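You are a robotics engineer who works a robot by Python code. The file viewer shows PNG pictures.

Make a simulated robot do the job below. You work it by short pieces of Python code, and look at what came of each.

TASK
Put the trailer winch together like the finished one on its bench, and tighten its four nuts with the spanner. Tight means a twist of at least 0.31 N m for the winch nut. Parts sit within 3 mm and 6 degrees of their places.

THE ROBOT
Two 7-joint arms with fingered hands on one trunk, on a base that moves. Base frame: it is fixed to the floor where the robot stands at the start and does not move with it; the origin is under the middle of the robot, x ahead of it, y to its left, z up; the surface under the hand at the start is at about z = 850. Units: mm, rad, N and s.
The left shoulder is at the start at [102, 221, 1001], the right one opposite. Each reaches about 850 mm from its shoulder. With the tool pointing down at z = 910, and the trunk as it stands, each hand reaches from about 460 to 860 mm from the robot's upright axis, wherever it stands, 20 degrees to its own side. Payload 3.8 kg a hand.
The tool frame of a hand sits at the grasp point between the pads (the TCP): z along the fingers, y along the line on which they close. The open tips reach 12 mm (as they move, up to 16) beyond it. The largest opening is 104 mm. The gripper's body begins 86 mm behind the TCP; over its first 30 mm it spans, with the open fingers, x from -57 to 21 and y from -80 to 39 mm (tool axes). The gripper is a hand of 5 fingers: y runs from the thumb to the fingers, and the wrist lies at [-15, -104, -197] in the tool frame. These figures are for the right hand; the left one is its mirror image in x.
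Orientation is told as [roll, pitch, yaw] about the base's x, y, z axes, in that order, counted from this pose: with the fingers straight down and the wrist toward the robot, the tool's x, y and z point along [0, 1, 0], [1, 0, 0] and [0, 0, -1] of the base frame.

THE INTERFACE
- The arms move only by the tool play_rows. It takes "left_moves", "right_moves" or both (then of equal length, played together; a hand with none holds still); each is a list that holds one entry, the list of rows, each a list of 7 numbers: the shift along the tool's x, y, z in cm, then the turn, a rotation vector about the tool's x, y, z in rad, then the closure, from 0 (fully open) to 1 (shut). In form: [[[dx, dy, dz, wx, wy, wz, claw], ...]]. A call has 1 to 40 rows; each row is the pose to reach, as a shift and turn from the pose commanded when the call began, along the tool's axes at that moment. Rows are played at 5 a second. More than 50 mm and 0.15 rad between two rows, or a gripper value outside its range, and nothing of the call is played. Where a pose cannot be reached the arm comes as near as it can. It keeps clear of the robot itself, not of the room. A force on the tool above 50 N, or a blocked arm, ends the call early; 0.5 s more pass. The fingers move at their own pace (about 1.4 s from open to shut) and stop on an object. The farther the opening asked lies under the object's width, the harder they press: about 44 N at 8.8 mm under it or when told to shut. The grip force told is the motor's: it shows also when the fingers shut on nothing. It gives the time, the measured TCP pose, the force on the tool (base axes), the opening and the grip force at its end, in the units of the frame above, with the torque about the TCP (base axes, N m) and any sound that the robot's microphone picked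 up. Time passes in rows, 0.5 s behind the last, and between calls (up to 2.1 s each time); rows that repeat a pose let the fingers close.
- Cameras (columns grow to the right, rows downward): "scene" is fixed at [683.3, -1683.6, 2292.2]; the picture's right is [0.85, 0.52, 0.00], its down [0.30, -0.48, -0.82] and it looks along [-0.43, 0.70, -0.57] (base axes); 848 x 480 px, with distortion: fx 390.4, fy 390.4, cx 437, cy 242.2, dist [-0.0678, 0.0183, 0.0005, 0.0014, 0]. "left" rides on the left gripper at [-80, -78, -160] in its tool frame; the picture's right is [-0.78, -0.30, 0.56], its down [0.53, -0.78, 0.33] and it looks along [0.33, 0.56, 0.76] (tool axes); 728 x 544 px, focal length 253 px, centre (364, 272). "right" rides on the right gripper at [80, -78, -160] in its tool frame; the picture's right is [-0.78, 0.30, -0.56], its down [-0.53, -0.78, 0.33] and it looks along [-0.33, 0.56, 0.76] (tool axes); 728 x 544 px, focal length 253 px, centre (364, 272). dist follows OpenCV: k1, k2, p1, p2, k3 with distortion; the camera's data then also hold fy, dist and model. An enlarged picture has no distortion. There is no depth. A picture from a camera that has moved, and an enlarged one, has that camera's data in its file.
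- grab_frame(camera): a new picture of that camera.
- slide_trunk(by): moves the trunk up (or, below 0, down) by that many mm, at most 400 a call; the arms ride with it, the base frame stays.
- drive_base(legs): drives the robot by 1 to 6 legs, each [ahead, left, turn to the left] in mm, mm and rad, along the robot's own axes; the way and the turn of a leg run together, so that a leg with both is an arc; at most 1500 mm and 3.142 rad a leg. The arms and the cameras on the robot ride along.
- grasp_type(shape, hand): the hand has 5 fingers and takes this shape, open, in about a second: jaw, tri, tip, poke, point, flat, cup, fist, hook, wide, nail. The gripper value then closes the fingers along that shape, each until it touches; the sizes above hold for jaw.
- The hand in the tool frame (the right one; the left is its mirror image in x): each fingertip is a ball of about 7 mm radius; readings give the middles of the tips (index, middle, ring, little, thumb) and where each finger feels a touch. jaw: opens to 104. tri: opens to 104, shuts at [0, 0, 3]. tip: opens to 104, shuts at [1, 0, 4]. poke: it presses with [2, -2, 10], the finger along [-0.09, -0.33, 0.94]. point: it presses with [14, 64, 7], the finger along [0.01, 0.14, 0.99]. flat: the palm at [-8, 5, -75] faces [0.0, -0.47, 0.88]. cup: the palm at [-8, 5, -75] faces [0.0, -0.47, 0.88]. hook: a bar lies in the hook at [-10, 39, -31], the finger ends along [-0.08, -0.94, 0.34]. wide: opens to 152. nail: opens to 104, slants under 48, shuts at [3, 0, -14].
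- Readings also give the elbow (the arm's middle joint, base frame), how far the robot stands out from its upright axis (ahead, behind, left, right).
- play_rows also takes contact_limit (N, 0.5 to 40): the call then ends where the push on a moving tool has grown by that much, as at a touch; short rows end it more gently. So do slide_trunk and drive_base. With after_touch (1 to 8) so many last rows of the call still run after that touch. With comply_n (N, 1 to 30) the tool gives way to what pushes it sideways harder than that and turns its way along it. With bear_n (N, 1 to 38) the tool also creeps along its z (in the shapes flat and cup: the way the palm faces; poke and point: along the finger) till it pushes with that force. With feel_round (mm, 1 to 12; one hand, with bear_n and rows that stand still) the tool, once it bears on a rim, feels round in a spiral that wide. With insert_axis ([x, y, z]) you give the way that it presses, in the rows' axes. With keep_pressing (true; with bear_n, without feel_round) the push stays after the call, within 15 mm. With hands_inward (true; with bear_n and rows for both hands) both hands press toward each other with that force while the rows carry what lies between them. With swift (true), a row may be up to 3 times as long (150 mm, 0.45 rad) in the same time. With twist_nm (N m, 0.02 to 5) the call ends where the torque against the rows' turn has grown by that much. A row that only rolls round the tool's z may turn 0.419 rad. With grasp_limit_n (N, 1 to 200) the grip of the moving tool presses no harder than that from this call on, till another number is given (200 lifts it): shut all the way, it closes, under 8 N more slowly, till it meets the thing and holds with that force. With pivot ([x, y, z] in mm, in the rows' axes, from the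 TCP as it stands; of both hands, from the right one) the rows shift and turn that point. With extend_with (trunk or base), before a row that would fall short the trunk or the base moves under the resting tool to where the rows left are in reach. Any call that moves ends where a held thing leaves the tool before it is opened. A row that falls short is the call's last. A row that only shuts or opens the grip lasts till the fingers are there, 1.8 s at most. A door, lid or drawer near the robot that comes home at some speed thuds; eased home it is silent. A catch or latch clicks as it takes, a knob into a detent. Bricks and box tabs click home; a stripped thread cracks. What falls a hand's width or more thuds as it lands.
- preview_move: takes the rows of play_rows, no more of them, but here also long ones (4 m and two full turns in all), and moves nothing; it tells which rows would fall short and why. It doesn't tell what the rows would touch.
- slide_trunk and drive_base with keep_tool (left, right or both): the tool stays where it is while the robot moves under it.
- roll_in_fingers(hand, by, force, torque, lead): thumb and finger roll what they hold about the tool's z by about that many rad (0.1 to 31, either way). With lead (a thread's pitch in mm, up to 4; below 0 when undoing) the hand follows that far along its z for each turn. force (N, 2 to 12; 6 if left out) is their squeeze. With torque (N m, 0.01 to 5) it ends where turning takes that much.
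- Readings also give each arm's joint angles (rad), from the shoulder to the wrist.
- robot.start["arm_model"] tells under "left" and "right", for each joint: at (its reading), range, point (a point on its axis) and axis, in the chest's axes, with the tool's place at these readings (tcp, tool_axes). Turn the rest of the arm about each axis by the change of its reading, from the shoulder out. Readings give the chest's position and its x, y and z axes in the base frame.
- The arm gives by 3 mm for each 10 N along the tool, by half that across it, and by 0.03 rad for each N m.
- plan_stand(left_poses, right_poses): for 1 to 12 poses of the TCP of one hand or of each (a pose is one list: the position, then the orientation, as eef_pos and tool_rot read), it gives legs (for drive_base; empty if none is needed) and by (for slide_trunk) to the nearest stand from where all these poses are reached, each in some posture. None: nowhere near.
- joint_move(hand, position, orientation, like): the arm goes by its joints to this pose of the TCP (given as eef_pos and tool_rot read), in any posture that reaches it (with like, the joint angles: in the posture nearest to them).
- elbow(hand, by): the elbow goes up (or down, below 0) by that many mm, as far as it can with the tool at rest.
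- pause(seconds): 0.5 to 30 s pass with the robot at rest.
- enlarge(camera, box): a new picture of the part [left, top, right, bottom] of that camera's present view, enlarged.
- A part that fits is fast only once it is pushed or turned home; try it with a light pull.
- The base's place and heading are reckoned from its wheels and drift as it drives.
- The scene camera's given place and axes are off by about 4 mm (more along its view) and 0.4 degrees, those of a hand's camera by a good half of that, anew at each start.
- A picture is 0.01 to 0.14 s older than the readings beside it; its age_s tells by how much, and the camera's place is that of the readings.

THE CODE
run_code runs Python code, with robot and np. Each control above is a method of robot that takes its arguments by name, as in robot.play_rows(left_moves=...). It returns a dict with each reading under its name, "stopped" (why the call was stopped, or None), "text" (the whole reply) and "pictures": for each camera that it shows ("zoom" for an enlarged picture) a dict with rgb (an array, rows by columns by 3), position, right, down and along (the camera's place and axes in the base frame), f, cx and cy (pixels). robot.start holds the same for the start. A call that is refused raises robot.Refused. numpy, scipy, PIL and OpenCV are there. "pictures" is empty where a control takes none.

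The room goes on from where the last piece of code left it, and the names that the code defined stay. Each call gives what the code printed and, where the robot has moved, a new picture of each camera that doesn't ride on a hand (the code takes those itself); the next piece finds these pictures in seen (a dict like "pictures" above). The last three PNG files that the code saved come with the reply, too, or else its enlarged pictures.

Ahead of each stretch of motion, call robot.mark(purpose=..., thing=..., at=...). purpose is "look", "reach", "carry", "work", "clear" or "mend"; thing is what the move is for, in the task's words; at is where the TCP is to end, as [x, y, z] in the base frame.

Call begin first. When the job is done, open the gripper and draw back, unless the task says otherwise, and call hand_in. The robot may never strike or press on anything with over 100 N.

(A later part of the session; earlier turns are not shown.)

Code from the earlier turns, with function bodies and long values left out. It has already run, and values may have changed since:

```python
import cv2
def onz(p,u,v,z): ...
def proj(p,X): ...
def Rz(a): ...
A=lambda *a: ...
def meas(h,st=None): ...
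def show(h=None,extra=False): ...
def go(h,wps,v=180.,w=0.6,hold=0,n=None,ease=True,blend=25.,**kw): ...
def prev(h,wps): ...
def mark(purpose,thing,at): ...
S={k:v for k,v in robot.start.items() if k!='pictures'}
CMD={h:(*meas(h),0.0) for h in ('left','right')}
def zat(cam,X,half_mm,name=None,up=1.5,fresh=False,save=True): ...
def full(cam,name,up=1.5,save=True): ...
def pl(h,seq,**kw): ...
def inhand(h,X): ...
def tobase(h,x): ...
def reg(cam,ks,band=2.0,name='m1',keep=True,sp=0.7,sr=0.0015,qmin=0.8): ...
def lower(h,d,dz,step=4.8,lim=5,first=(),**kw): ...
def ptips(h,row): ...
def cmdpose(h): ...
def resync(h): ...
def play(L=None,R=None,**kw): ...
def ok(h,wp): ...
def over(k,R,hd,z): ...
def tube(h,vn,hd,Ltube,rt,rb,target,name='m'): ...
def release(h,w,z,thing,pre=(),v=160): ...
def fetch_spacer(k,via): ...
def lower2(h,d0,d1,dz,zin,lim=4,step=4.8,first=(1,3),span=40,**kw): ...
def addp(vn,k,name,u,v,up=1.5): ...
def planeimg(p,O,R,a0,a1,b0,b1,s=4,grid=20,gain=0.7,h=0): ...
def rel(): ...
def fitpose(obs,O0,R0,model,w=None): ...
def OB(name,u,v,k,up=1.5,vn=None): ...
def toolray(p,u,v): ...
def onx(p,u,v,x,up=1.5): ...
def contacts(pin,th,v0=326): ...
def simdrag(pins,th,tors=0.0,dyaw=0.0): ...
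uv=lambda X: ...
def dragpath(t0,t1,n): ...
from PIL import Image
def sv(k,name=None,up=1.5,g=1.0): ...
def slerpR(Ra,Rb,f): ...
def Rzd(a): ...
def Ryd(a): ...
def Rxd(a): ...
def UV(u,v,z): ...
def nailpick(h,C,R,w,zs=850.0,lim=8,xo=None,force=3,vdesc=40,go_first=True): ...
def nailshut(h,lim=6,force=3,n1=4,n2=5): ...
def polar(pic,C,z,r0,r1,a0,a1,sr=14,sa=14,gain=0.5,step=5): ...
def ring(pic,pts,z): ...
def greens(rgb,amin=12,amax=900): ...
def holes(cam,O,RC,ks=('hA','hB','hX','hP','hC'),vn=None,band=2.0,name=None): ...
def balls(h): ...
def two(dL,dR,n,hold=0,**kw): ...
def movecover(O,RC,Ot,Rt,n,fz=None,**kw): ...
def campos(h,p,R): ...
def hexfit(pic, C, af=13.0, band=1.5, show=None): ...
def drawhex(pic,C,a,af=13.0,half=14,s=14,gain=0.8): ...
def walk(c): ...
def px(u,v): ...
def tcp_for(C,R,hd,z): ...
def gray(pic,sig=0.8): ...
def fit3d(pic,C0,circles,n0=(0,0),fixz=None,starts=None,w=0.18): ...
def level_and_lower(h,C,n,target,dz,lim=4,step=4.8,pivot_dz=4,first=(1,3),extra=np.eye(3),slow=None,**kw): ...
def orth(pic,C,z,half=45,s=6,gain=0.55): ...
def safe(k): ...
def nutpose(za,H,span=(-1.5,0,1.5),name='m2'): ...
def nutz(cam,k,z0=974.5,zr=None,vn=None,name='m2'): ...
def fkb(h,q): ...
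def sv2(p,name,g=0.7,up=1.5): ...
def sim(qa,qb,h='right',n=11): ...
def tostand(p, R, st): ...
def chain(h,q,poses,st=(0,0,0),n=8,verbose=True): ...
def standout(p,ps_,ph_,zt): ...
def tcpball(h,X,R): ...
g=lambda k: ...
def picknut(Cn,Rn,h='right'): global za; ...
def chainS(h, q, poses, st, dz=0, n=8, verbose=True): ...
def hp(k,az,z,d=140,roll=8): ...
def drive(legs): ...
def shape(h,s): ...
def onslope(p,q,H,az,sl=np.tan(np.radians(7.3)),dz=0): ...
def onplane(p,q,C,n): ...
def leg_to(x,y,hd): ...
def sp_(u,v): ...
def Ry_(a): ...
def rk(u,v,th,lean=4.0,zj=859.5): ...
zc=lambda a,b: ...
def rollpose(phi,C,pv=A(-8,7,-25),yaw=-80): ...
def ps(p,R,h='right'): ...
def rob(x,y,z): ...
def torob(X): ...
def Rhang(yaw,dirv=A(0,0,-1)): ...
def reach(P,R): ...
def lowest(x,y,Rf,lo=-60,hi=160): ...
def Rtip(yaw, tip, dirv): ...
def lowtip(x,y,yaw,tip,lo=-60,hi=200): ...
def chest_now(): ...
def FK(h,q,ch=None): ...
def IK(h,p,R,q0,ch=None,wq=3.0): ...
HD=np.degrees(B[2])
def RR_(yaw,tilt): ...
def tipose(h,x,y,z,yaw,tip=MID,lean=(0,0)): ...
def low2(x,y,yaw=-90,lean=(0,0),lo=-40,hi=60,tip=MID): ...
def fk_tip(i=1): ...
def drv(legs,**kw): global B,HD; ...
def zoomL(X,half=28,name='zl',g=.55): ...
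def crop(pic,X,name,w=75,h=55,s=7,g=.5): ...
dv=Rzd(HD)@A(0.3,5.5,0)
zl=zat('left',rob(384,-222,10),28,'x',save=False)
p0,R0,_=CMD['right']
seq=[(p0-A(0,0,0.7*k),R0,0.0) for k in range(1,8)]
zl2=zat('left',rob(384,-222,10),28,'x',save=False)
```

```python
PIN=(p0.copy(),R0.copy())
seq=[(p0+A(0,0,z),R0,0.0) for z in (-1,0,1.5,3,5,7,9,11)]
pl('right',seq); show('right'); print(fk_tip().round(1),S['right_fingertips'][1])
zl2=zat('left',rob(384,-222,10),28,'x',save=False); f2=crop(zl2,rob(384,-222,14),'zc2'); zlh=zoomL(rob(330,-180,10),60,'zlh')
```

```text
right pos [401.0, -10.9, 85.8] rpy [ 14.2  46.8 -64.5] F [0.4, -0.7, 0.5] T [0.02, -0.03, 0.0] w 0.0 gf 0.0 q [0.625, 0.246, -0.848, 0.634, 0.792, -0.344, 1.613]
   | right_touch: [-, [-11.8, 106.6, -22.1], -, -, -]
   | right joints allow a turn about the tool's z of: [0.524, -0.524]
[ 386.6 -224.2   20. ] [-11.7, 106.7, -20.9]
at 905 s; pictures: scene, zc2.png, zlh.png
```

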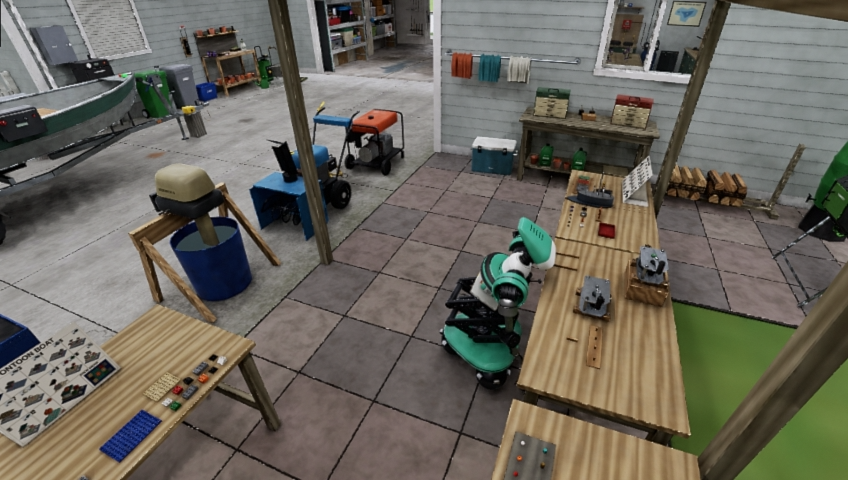

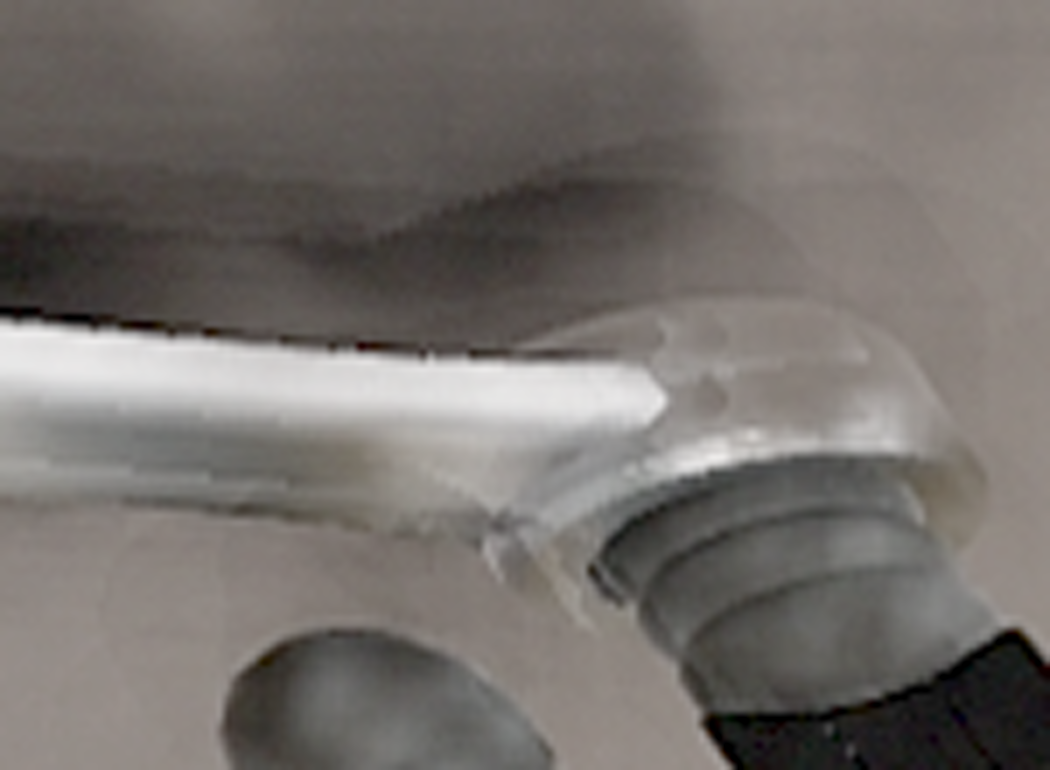

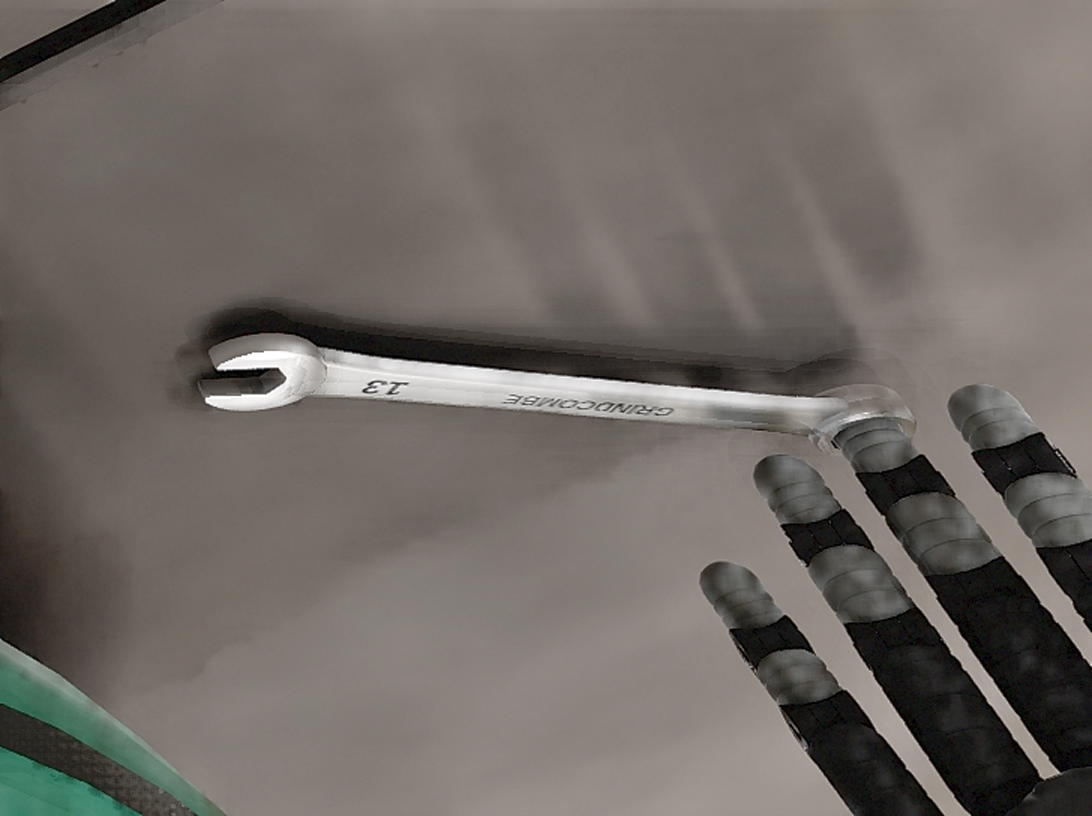

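```python
p0,R0,_=CMD['right']
mark('mend','spanner from the floor',p0+UV(-250,0,16))
pl('right',[(p0+A(0,0,z),R0,0.0) for z in (3,7,11,14,16)]); print(S['right_touch'],fk_tip().round(1))
zlh=zoomL(rob(330,-180,25),60,'zl1')
if S['right_touch'][1]:
    drv([[-260.0,0.0,0.0]]); show('right'); print(fk_tip().round(1))
    zlh=zoomL(rob(330,-180,25),60,'zlh'); f2=crop(zlh,tobase('right',S['right_fingertips'][1]),'zc2')
```

```text
[None, [-9.8, 106.9, -21.1], None, None, None] [ 387.4 -221.5   35.7]
None [-251.8     12.2      0.172] uv [-245.9   55.7] None
right pos [142.1, -53.4, 102.1] rpy [ 14.2  46.8 -64.2] F [-0.3, -1.1, 0.5] T [-0.04, -0.04, 0.01] w 0.0 gf 0.0 q [0.555, 0.318, -0.81, 0.827, 0.641, -0.424, 1.759]
[ 386.4 -217.1   36.1]
at 908 s; pictures: scene, zl1.png, zlh.png, zc2.png
```

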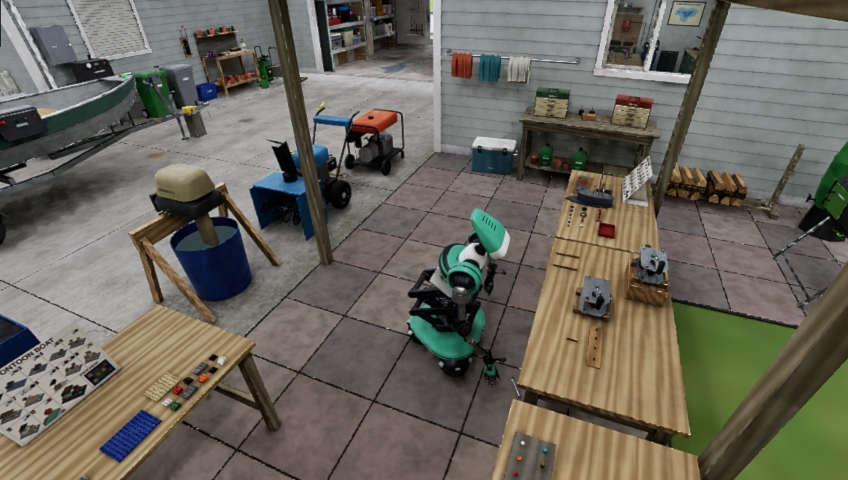

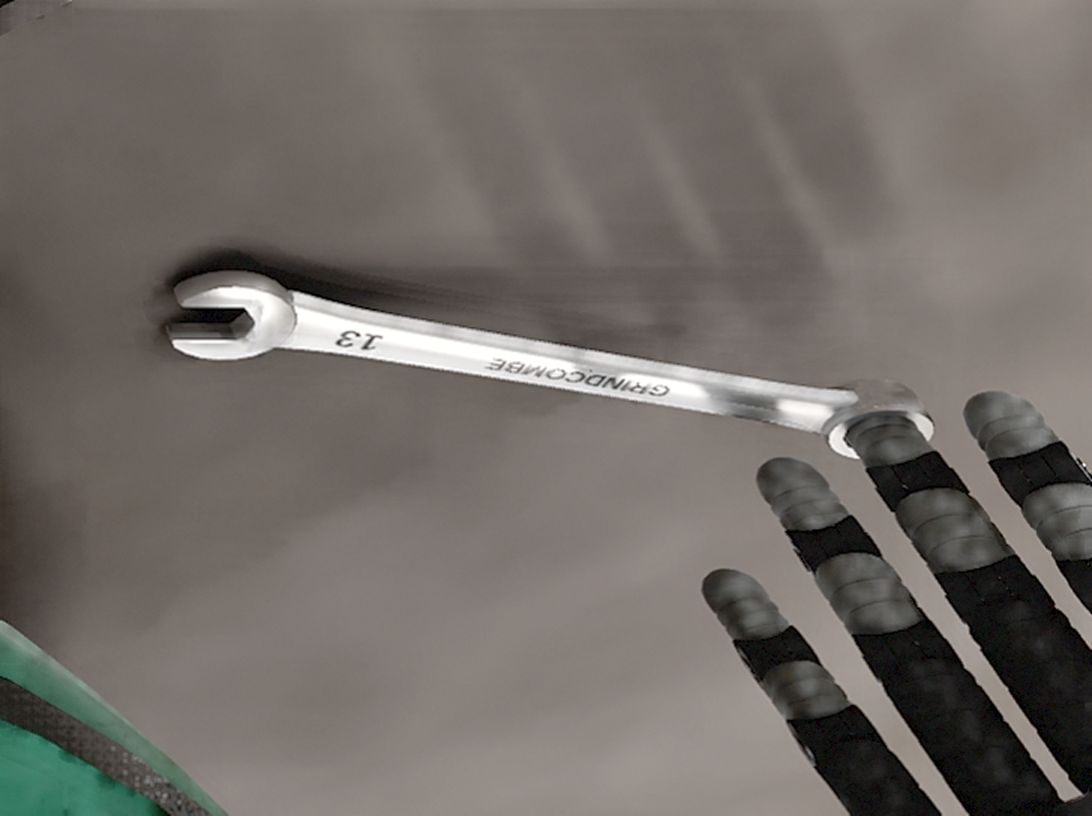

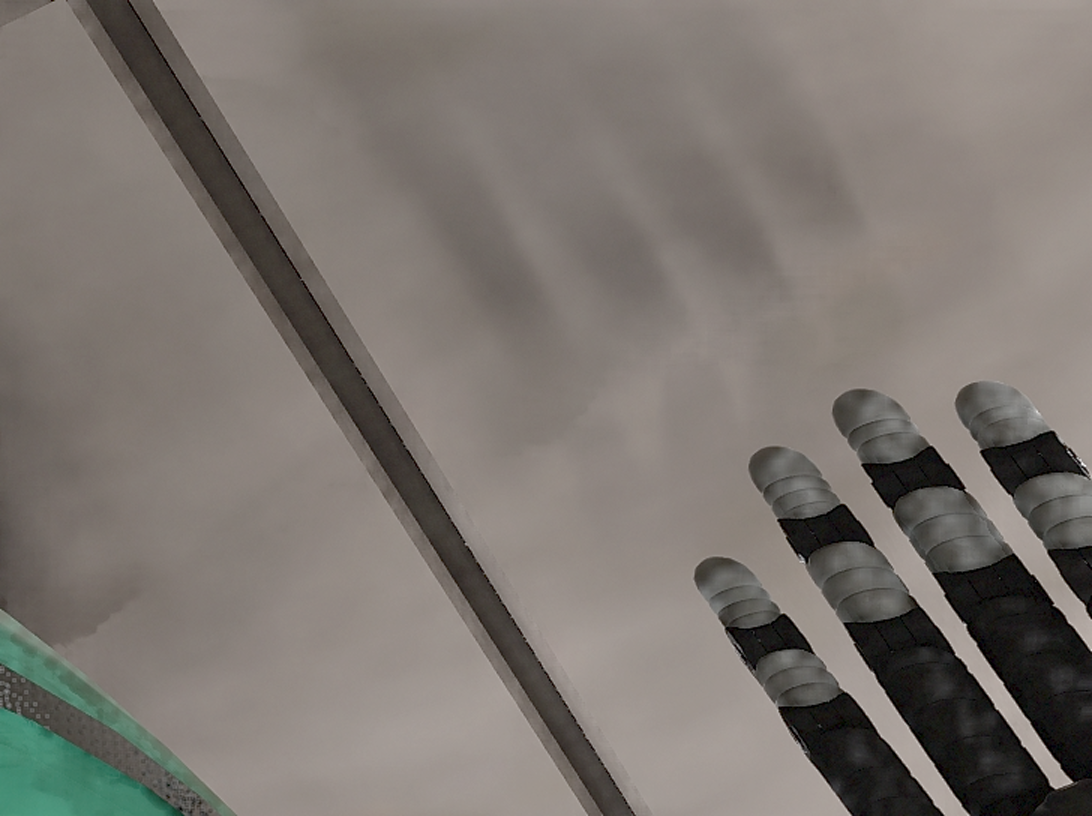

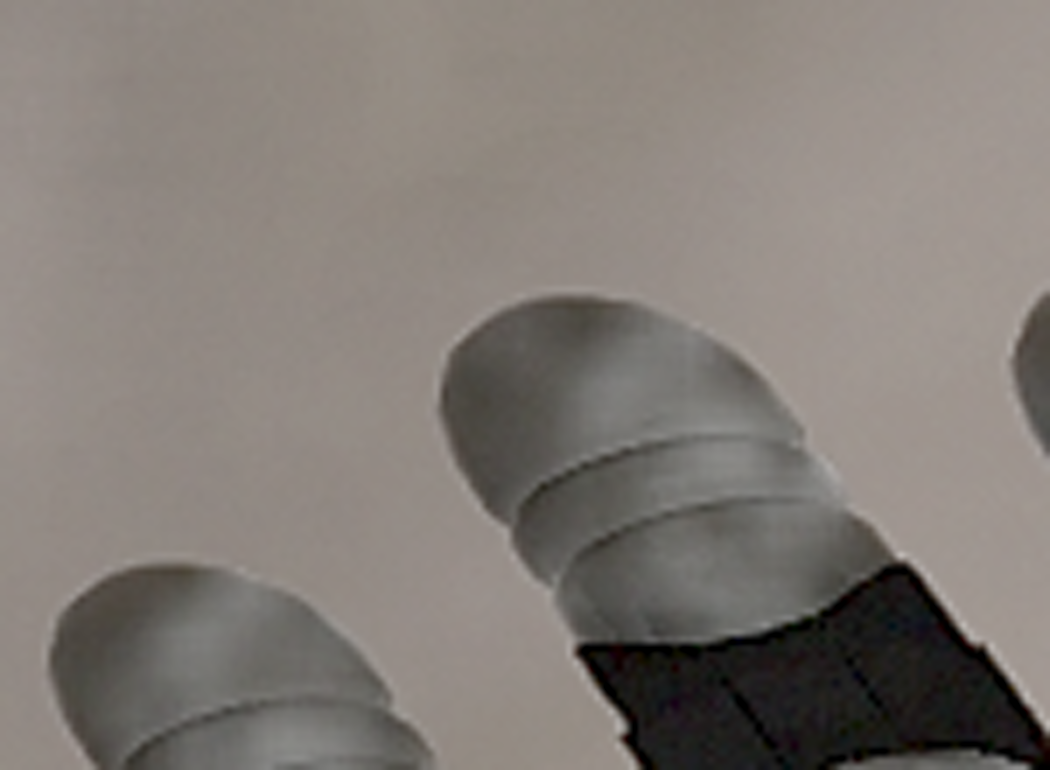

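```python
fr=full('right','fr'); fl=full('left','fl'); zs=zat('scene',UV(300,-120,0),300,'zs')
```

```text
at 908 s; pictures: fr.png, fl.png, zs.png
```

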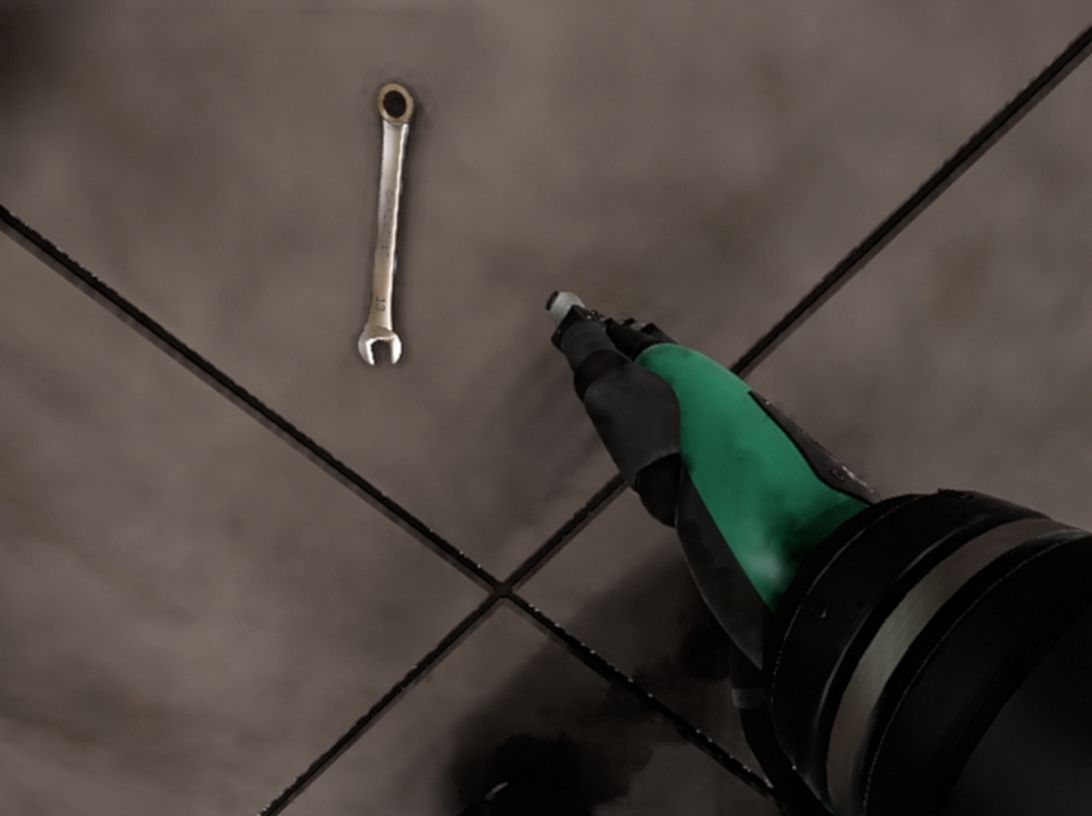

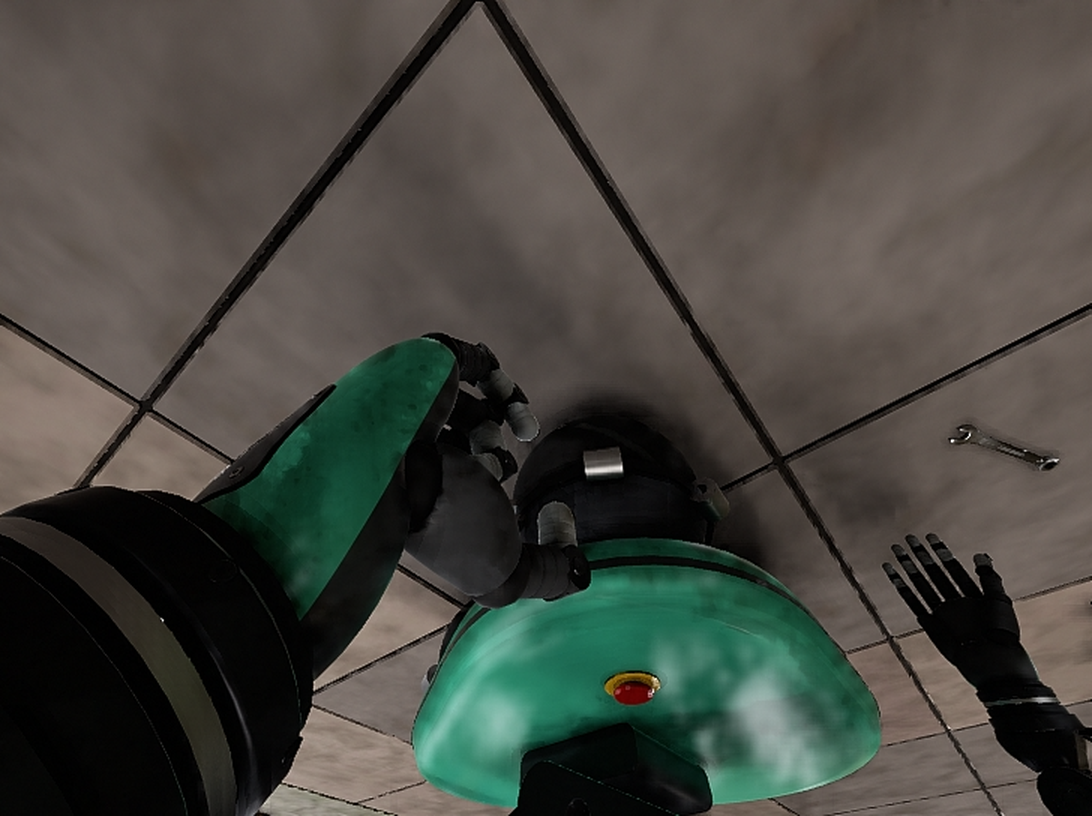

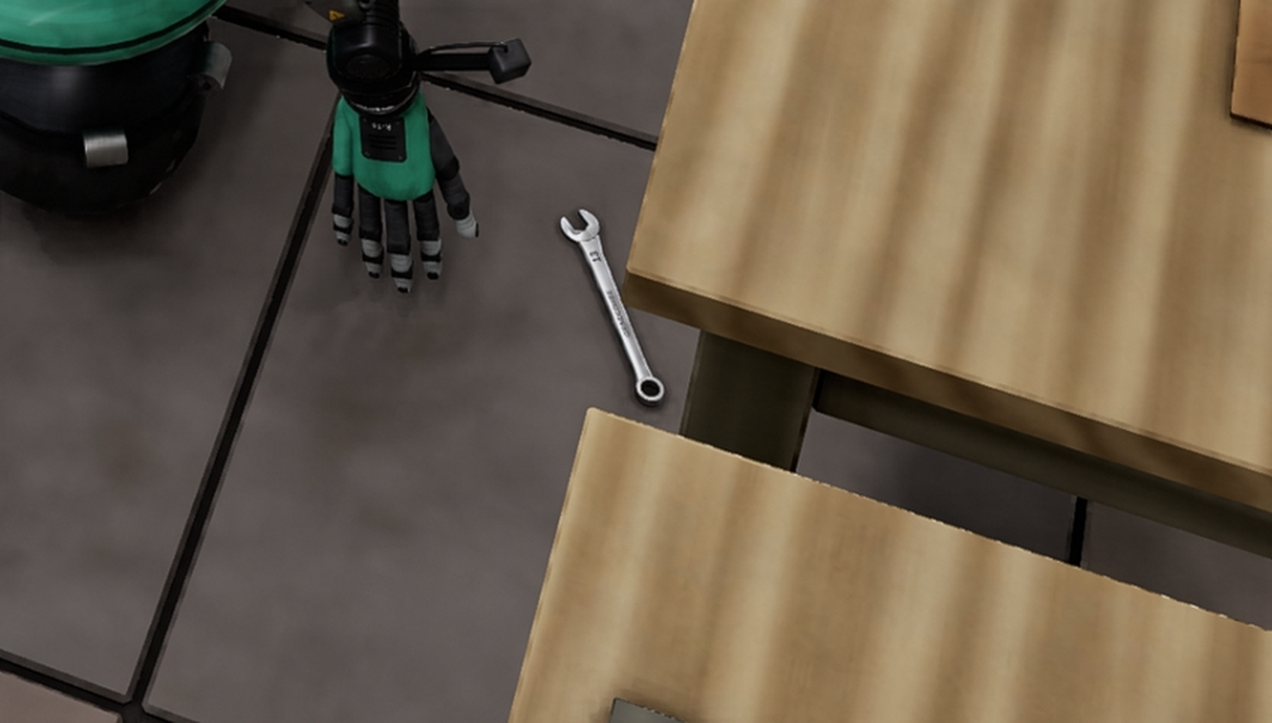

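```python
Rw=onz(fr,*px(395,103),10); Hw=onz(fr,*px(381,349),8); print(torob(Rw).round(1),torob(Hw).round(1),np.linalg.norm((Rw-Hw)[:2]).round(1),uv(Rw),uv(Hw))
print('left',torob(onz(fl,*px(1048,464),9.5)).round(1))
def tract(ring,head,legs,L=149.):
    r=np.array(ring[:2]);h=np.array(head[:2])
    for d in legs:
        for k in range(100):
            r=r+np.array(d)/100; e=(h-r)/np.linalg.norm(h-r); h=r+L*e
        print(d,'head az',np.degrees(np.arctan2(*(h-r)[::-1])).round(),(h-r).round())
tract(torob(Rw),torob(Hw),[(-130,-90),(-150,60),(-40,300)])
MID=A(-11.1,104.5,-17.5)
w=tipose('right',352,-243,30,-90,MID,lean=(-6,0))
mark('mend','spanner on the floor',w[0]+UV(228,0,0))
if ok('right',[w]):
    go('right',[w],n=4); t=torob(Rw); drv([[float(t[0]-352),float(t[1]+243),0.0]]); print(fk_tip().round(1),S['right_fingertips'][:2],torob(Rw).round(1))
    zl=zoomL(Rw+A(0,0,10)); fr=full('right','fr')
```

```text
[ 577.1 -220.2   10. ] [495.  -95.2   8. ] 149.6 [ 330.653 -165.949] [248.866 -40.735]
left [ 582.1 -219.4    9.5]
(-130, -90) head az 72.0 [ 46. 142.]
(-150, 60) head az 18.0 [142.  46.]
(-40, 300) head az -64.0 [  65. -134.]
None [-36.1    75.4     0.176] uv [-22.5  80.5] None
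[ 353.1 -248.9   31.3] [[11.7, 94.1, -21.0], [-9.8, 105.9, -19.3]] [ 352.7 -247.    10. ]
at 912 s; pictures: scene, zl.png, fr.png
```

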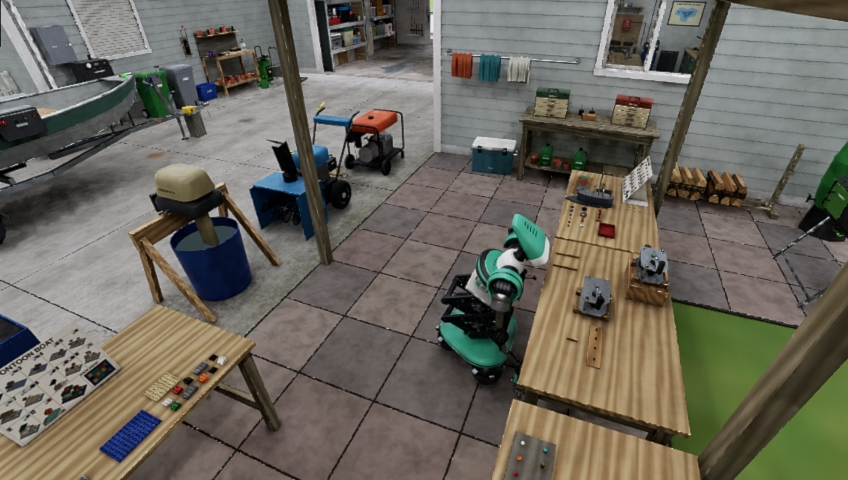

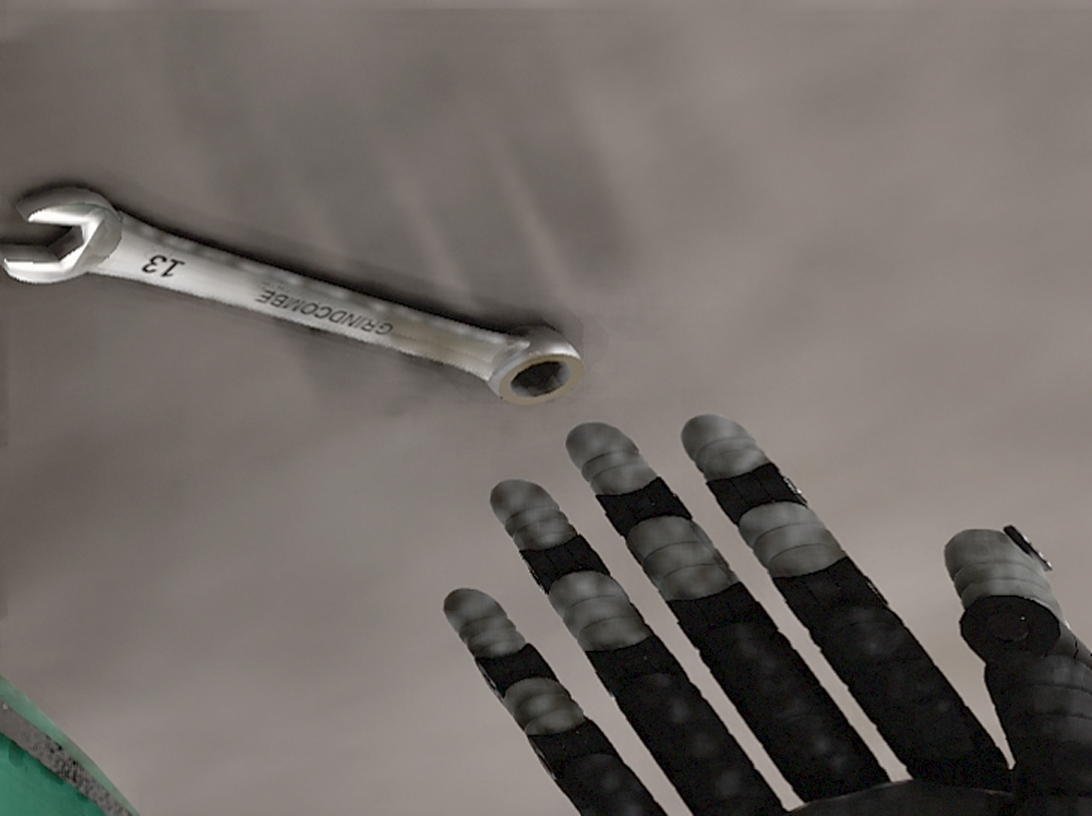

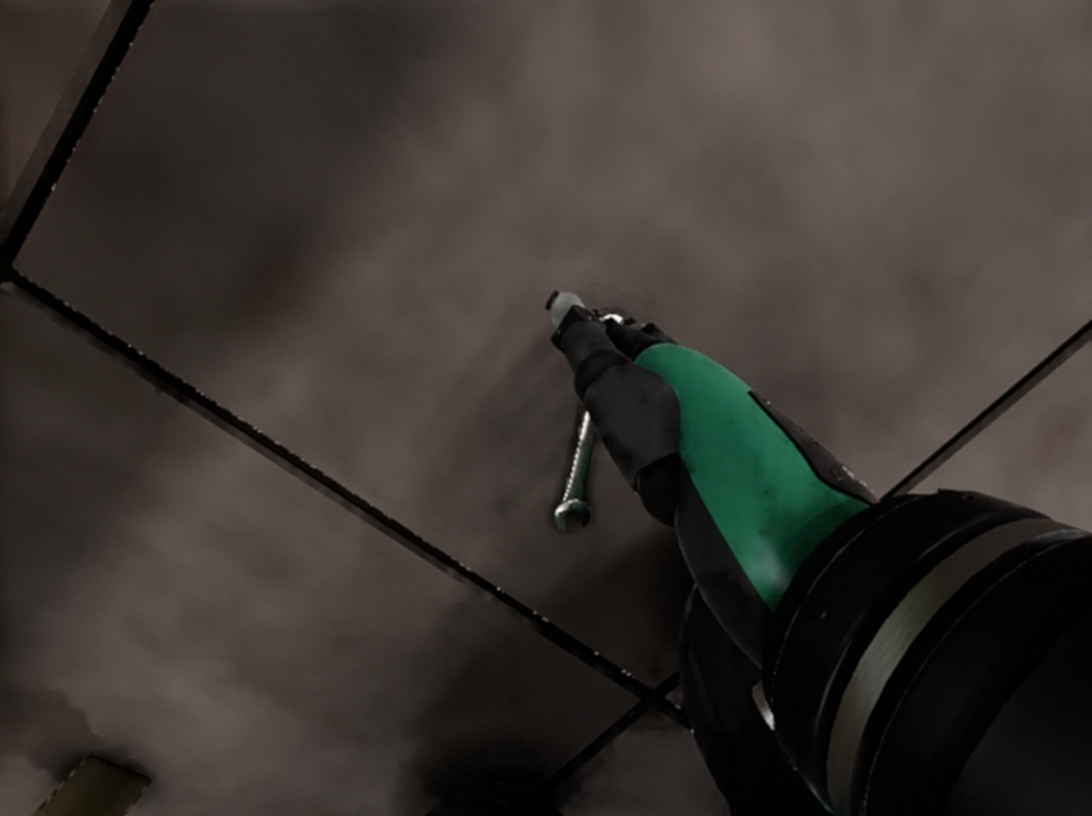

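```python
ft=np.array(S['right_fingertips'])
for i in range(4): print(i,((proj(zl,tobase('right',ft[i]))+.5)*1.5).round())
print('seen centres approx: idx(711,444) mid(596,452) ring(519,508) little(470,614)')
b=A(519,508,0)[:2]-(proj(zl,tobase('right',ft[2]))+.5)*1.5; b2=A(470,614,0)[:2]-(proj(zl,tobase('right',ft[3]))+.5)*1.5; print(b,b2)
Rg1=onz(zl,*px(541-9,378-2),9.0); print('ring',torob(Rg1).round(1)); Hh=onz(fr,*px(572,514),8); print('head',torob(Hh).round(1),np.linalg.norm((Hh-Rg1)[:2]))
```

```text
0 [694. 440.]
1 [580. 446.]
2 [503. 502.]
3 [456. 616.]
seen centres approx: idx(711,444) mid(596,452) ring(519,508) little(470,614)
[16.149  6.244] [13.919 -1.604]
ring [ 356.1 -252.1    9. ]
head [ 276.3 -124.     8. ] 150.9344624658574
at 912 s; pictures: none, as the robot has not moved
```

```python
print(torob(onz(zl,*px(541-15,378-4),9.0)).round(1))
def tipmove(tgt,R=None,tip=None):
    R=CMD['right'][1] if R is None else R; tip=MID if tip is None else tip
    return (rob(*tgt)-R@tip,R,0.0)
print('nominal',torob(tobase('right',MID)).round(1),torob(CMD['right'][0]+CMD['right'][1]@MID).round(1))
T=(355,-248.5)
pl('right',[tipmove((*T,24)),tipmove((*T,19)),tipmove((*T,17))])
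pl('right',[tipmove((*T,17-0.8*k)) for k in range(1,14)],contact_limit=3); show('right'); print(fk_tip().round(1),S['right_fingertips'][1])
if S['right_touch'] and S['right_touch'][1]: print('touch',torob(tobase('right',S['right_touch'][1])).round(1))
zl2=zat('left',rob(*T,10),28,'x',save=False); f2=crop(zl2,rob(*T,12),'zc2')
```

```text
[ 355.1 -250.2    9. ]
nominal [ 351.6 -246.8   31. ] [ 353.3 -246.4   30.3]
STOPPED: stopped in row 4 (right hand): the force on the tool changed by as much as was asked; the commanded pose now lies on the row's line, as far along as the tool got
right pos [340.7, -24.4, 80.9] rpy [  9.5  46.5 -69.1] F [-0.3, 0.1, 3.5] T [-0.3, -0.04, -0.03] w 0.0 gf 0.0 q [0.578, 0.297, -0.819, 0.672, 0.808, -0.38, 1.609]
   | right_touch: [-, [-14.8, 114.1, -17.9], -, -, -]
   | right joints allow a turn about the tool's z of: [0.524, -0.349]
   | stopped in row 4 (right hand): the force on the tool changed by as much as was asked; the commanded pose now lies on the row's line, as far along as the tool got
[ 355.3 -250.5   16.6] [-11.3, 105.2, -19.6]
touch [ 353.1 -255.5    8.6]
at 914 s; pictures: scene, zc2.png
```

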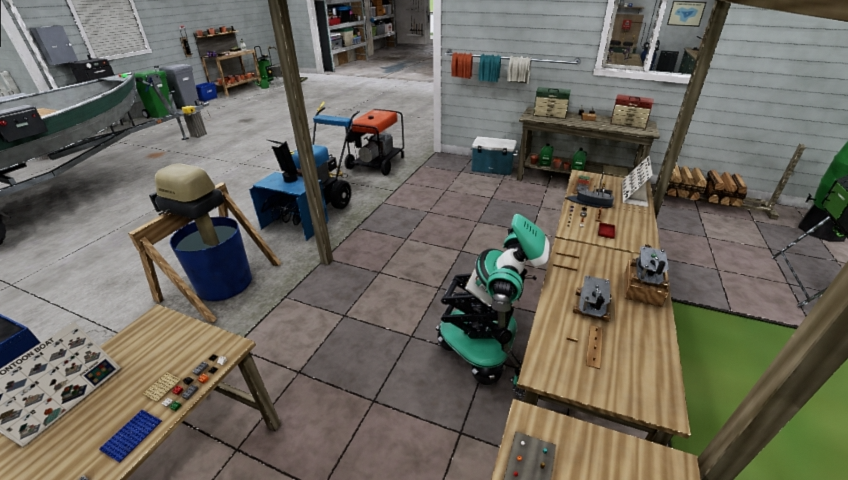

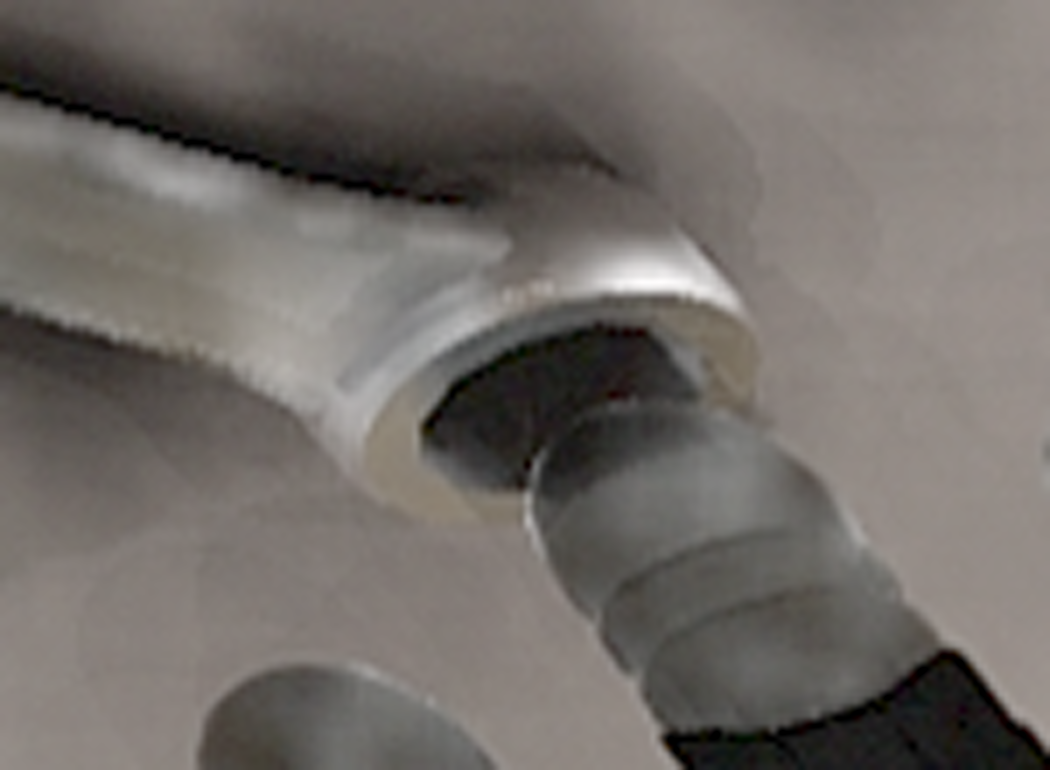

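```python
T=(353.5,-244.3)
pl('right',[tipmove((354.5,-247.5,18.5)),tipmove((*T,18)),tipmove((*T,17))])
pl('right',[tipmove((*T,17-0.8*k)) for k in range(1,13)],contact_limit=3); show('right'); print(fk_tip().round(1),S['right_fingertips'][1],'cmd',torob(CMD['right'][0]+CMD['right'][1]@MID).round(1))
if S['right_touch'] and S['right_touch'][1]: print('touch',torob(tobase('right',S['right_touch'][1])).round(1))
zl2=zat('left',rob(*T,10),28,'x',save=False); f2=crop(zl2,rob(*T,12),'zc2')
```

```text
STOPPED: stopped in row 12 (right hand): the force on the tool changed by as much as was asked; the commanded pose now lies on the row's line, as far along as the tool got
right pos [338.5, -21.8, 73.2] rpy [  9.6  46.4 -68.9] F [-0.6, 1.4, 4.9] T [-0.3, -0.02, 0.02] w 0.0 gf 0.0 q [0.611, 0.25, -0.822, 0.565, 0.887, -0.342, 1.513]
   | right_touch: [-, [-11.0, 108.4, -22.2], -, -, -]
   | right joints allow a turn about the tool's z of: [0.349, -0.175]
   | stopped in row 12 (right hand): the force on the tool changed by as much as was asked; the commanded pose now lies on the row's line, as far along as the tool got
[ 354.6 -247.3    9. ] [-10.7, 105.1, -19.2] cmd [ 353.4 -244.3    7.9]
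touch [ 354.6 -251.7    8.6]
at 918 s; pictures: scene, zc2.png
```

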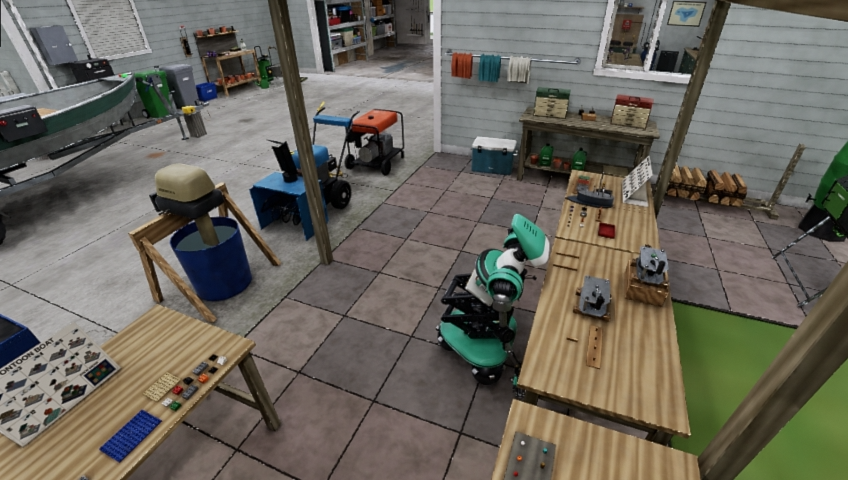

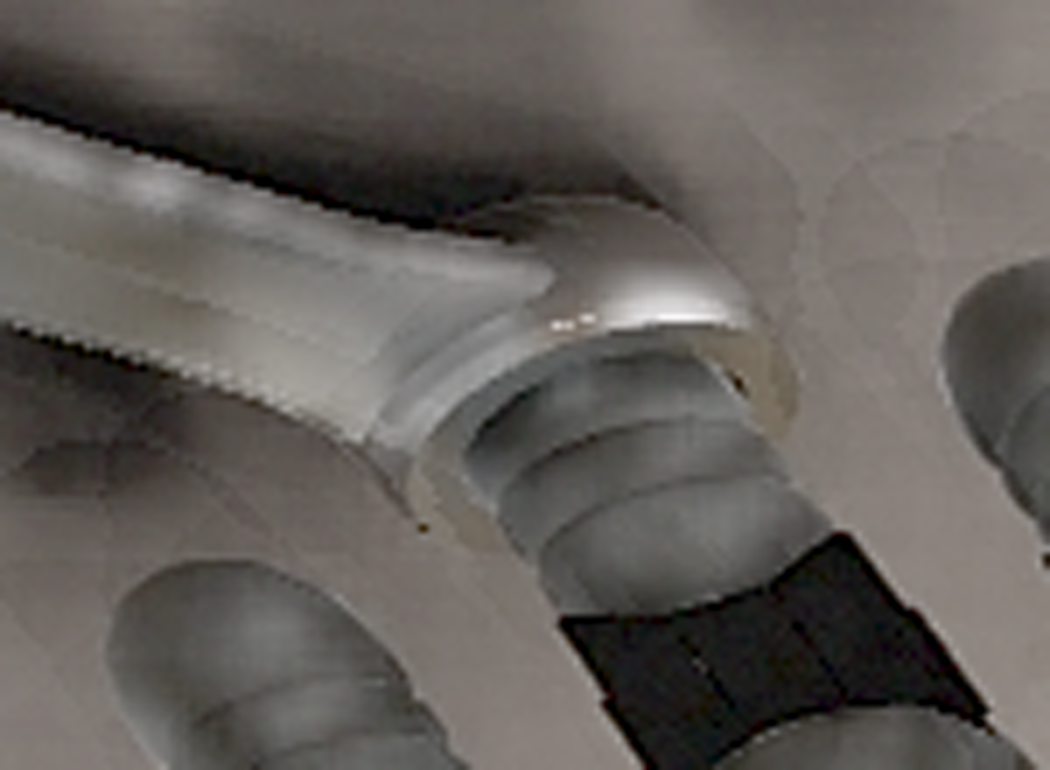

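```python
pl('right',[tipmove((354,-245.5,9.0))]*2); show('right'); print(fk_tip().round(1))
mark('mend','spanner on the floor',meas('right')[0]+UV(-280,-30,0))
drv([[-130.0,-90.0,0.0],[-150.0,60.0,0.0]]); show('right'); print(fk_tip().round(1))
zl=zoomL(rob(400,-230,10),90); fr=full('right','fr')
```

```text
right pos [338.7, -22.0, 73.6] rpy [  9.7  47.  -69. ] F [0.8, 0.0, -1.0] T [0.04, 0.03, 0.0] w 0.0 gf 0.1 q [0.604, 0.26, -0.82, 0.586, 0.899, -0.351, 1.506]
   | right_touch: [-, [-11.6, 109.8, -23.2], -, -, -]
   | right joints allow a turn about the tool's z of: [0.349, -0.175]
[ 354.  -251.6    8.1]
None [-306.6      1.       0.173] uv [-301.8   54.2] None
right pos [69.4, -99.3, 74.3] rpy [  9.8  46.7 -69.1] F [-0.4, 0.0, 1.8] T [-0.12, -0.03, 0.01] w 0.0 gf 0.1 q [0.604, 0.26, -0.82, 0.586, 0.88, -0.351, 1.524]
   | right_touch: [-, [-10.9, 107.0, -19.3], -, -, -]
[ 355.2 -250.     8.4]
at 922 s; pictures: scene, zl.png, fr.png
```

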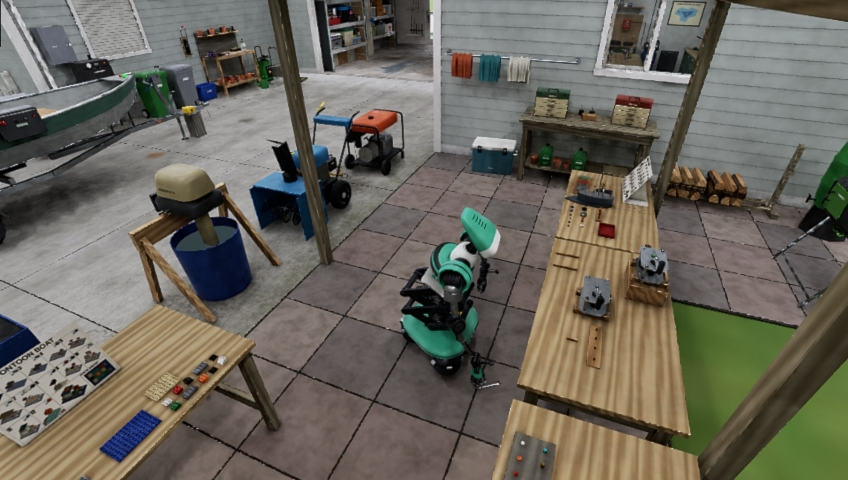

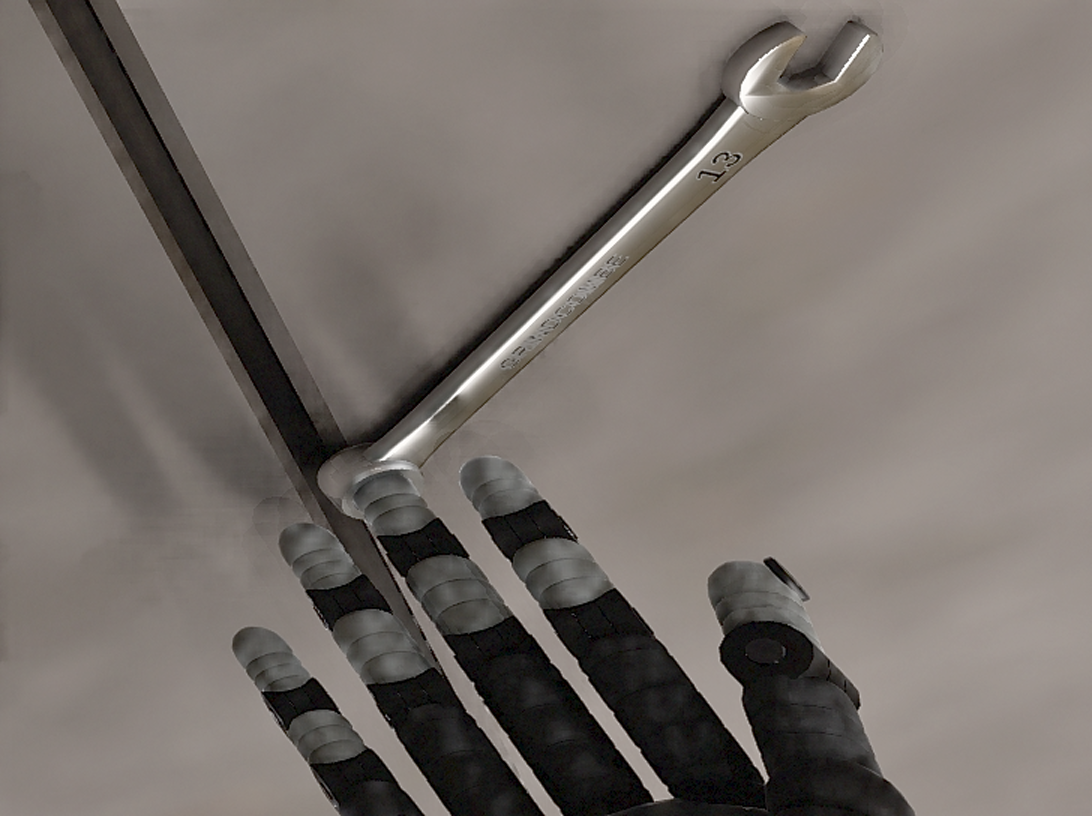

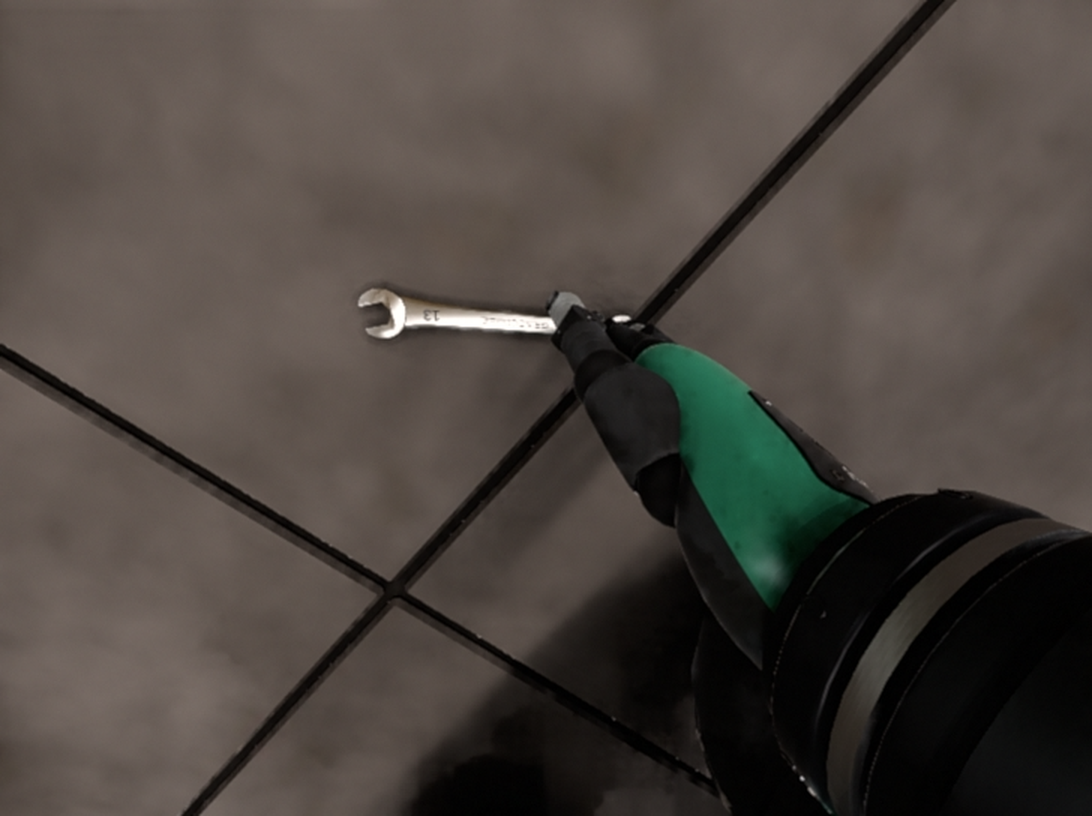

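```python
Hh=torob(onz(fr,*px(378,314),8)); d=Hh-fk_tip(); print(Hh.round(1),np.degrees(np.arctan2(d[1],d[0])))
legs=[(L*np.cos(np.radians(a)),L*np.sin(np.radians(a))) for a,L in ((125,125),(85,125),(48,130))]
tract(fk_tip(),Hh,legs)
mark('mend','spanner on the floor',meas('right')[0]+UV(26,323,0))
drv([[float(a),float(b),0.0] for a,b in legs]); show('right'); print(fk_tip().round(1))
zl=zoomL(rob(380,-300,10),90); fr=full('right','fr')
```

```text
[ 474.5 -160.6    8. ] 36.84707088903252
(np.float64(-71.69705454388077), np.float64(102.39400553612396)) head az -7.0 [148. -18.]
(np.float64(10.894467843457267), np.float64(124.52433726146819)) head az -50.0 [  97. -113.]
(np.float64(86.98697882665157), np.float64(96.60882731206125)) head az -92.0 [  -4. -149.]
None [-338.1    318.9      0.172] uv [-277.6  372.8] None
right pos [38.8, 220.1, 74.2] rpy [  9.6  46.6 -69.2] F [-1.0, 0.3, 0.0] T [0.02, 0.01, -0.04] w 0.0 gf 0.0 q [0.606, 0.258, -0.82, 0.583, 0.888, -0.351, 1.515]
   | right_touch: [-, [-10.3, 107.9, -17.0], -, -, -]
[ 357.7 -247.3    8.5]
at 927 s; pictures: scene, zl.png, fr.png
```

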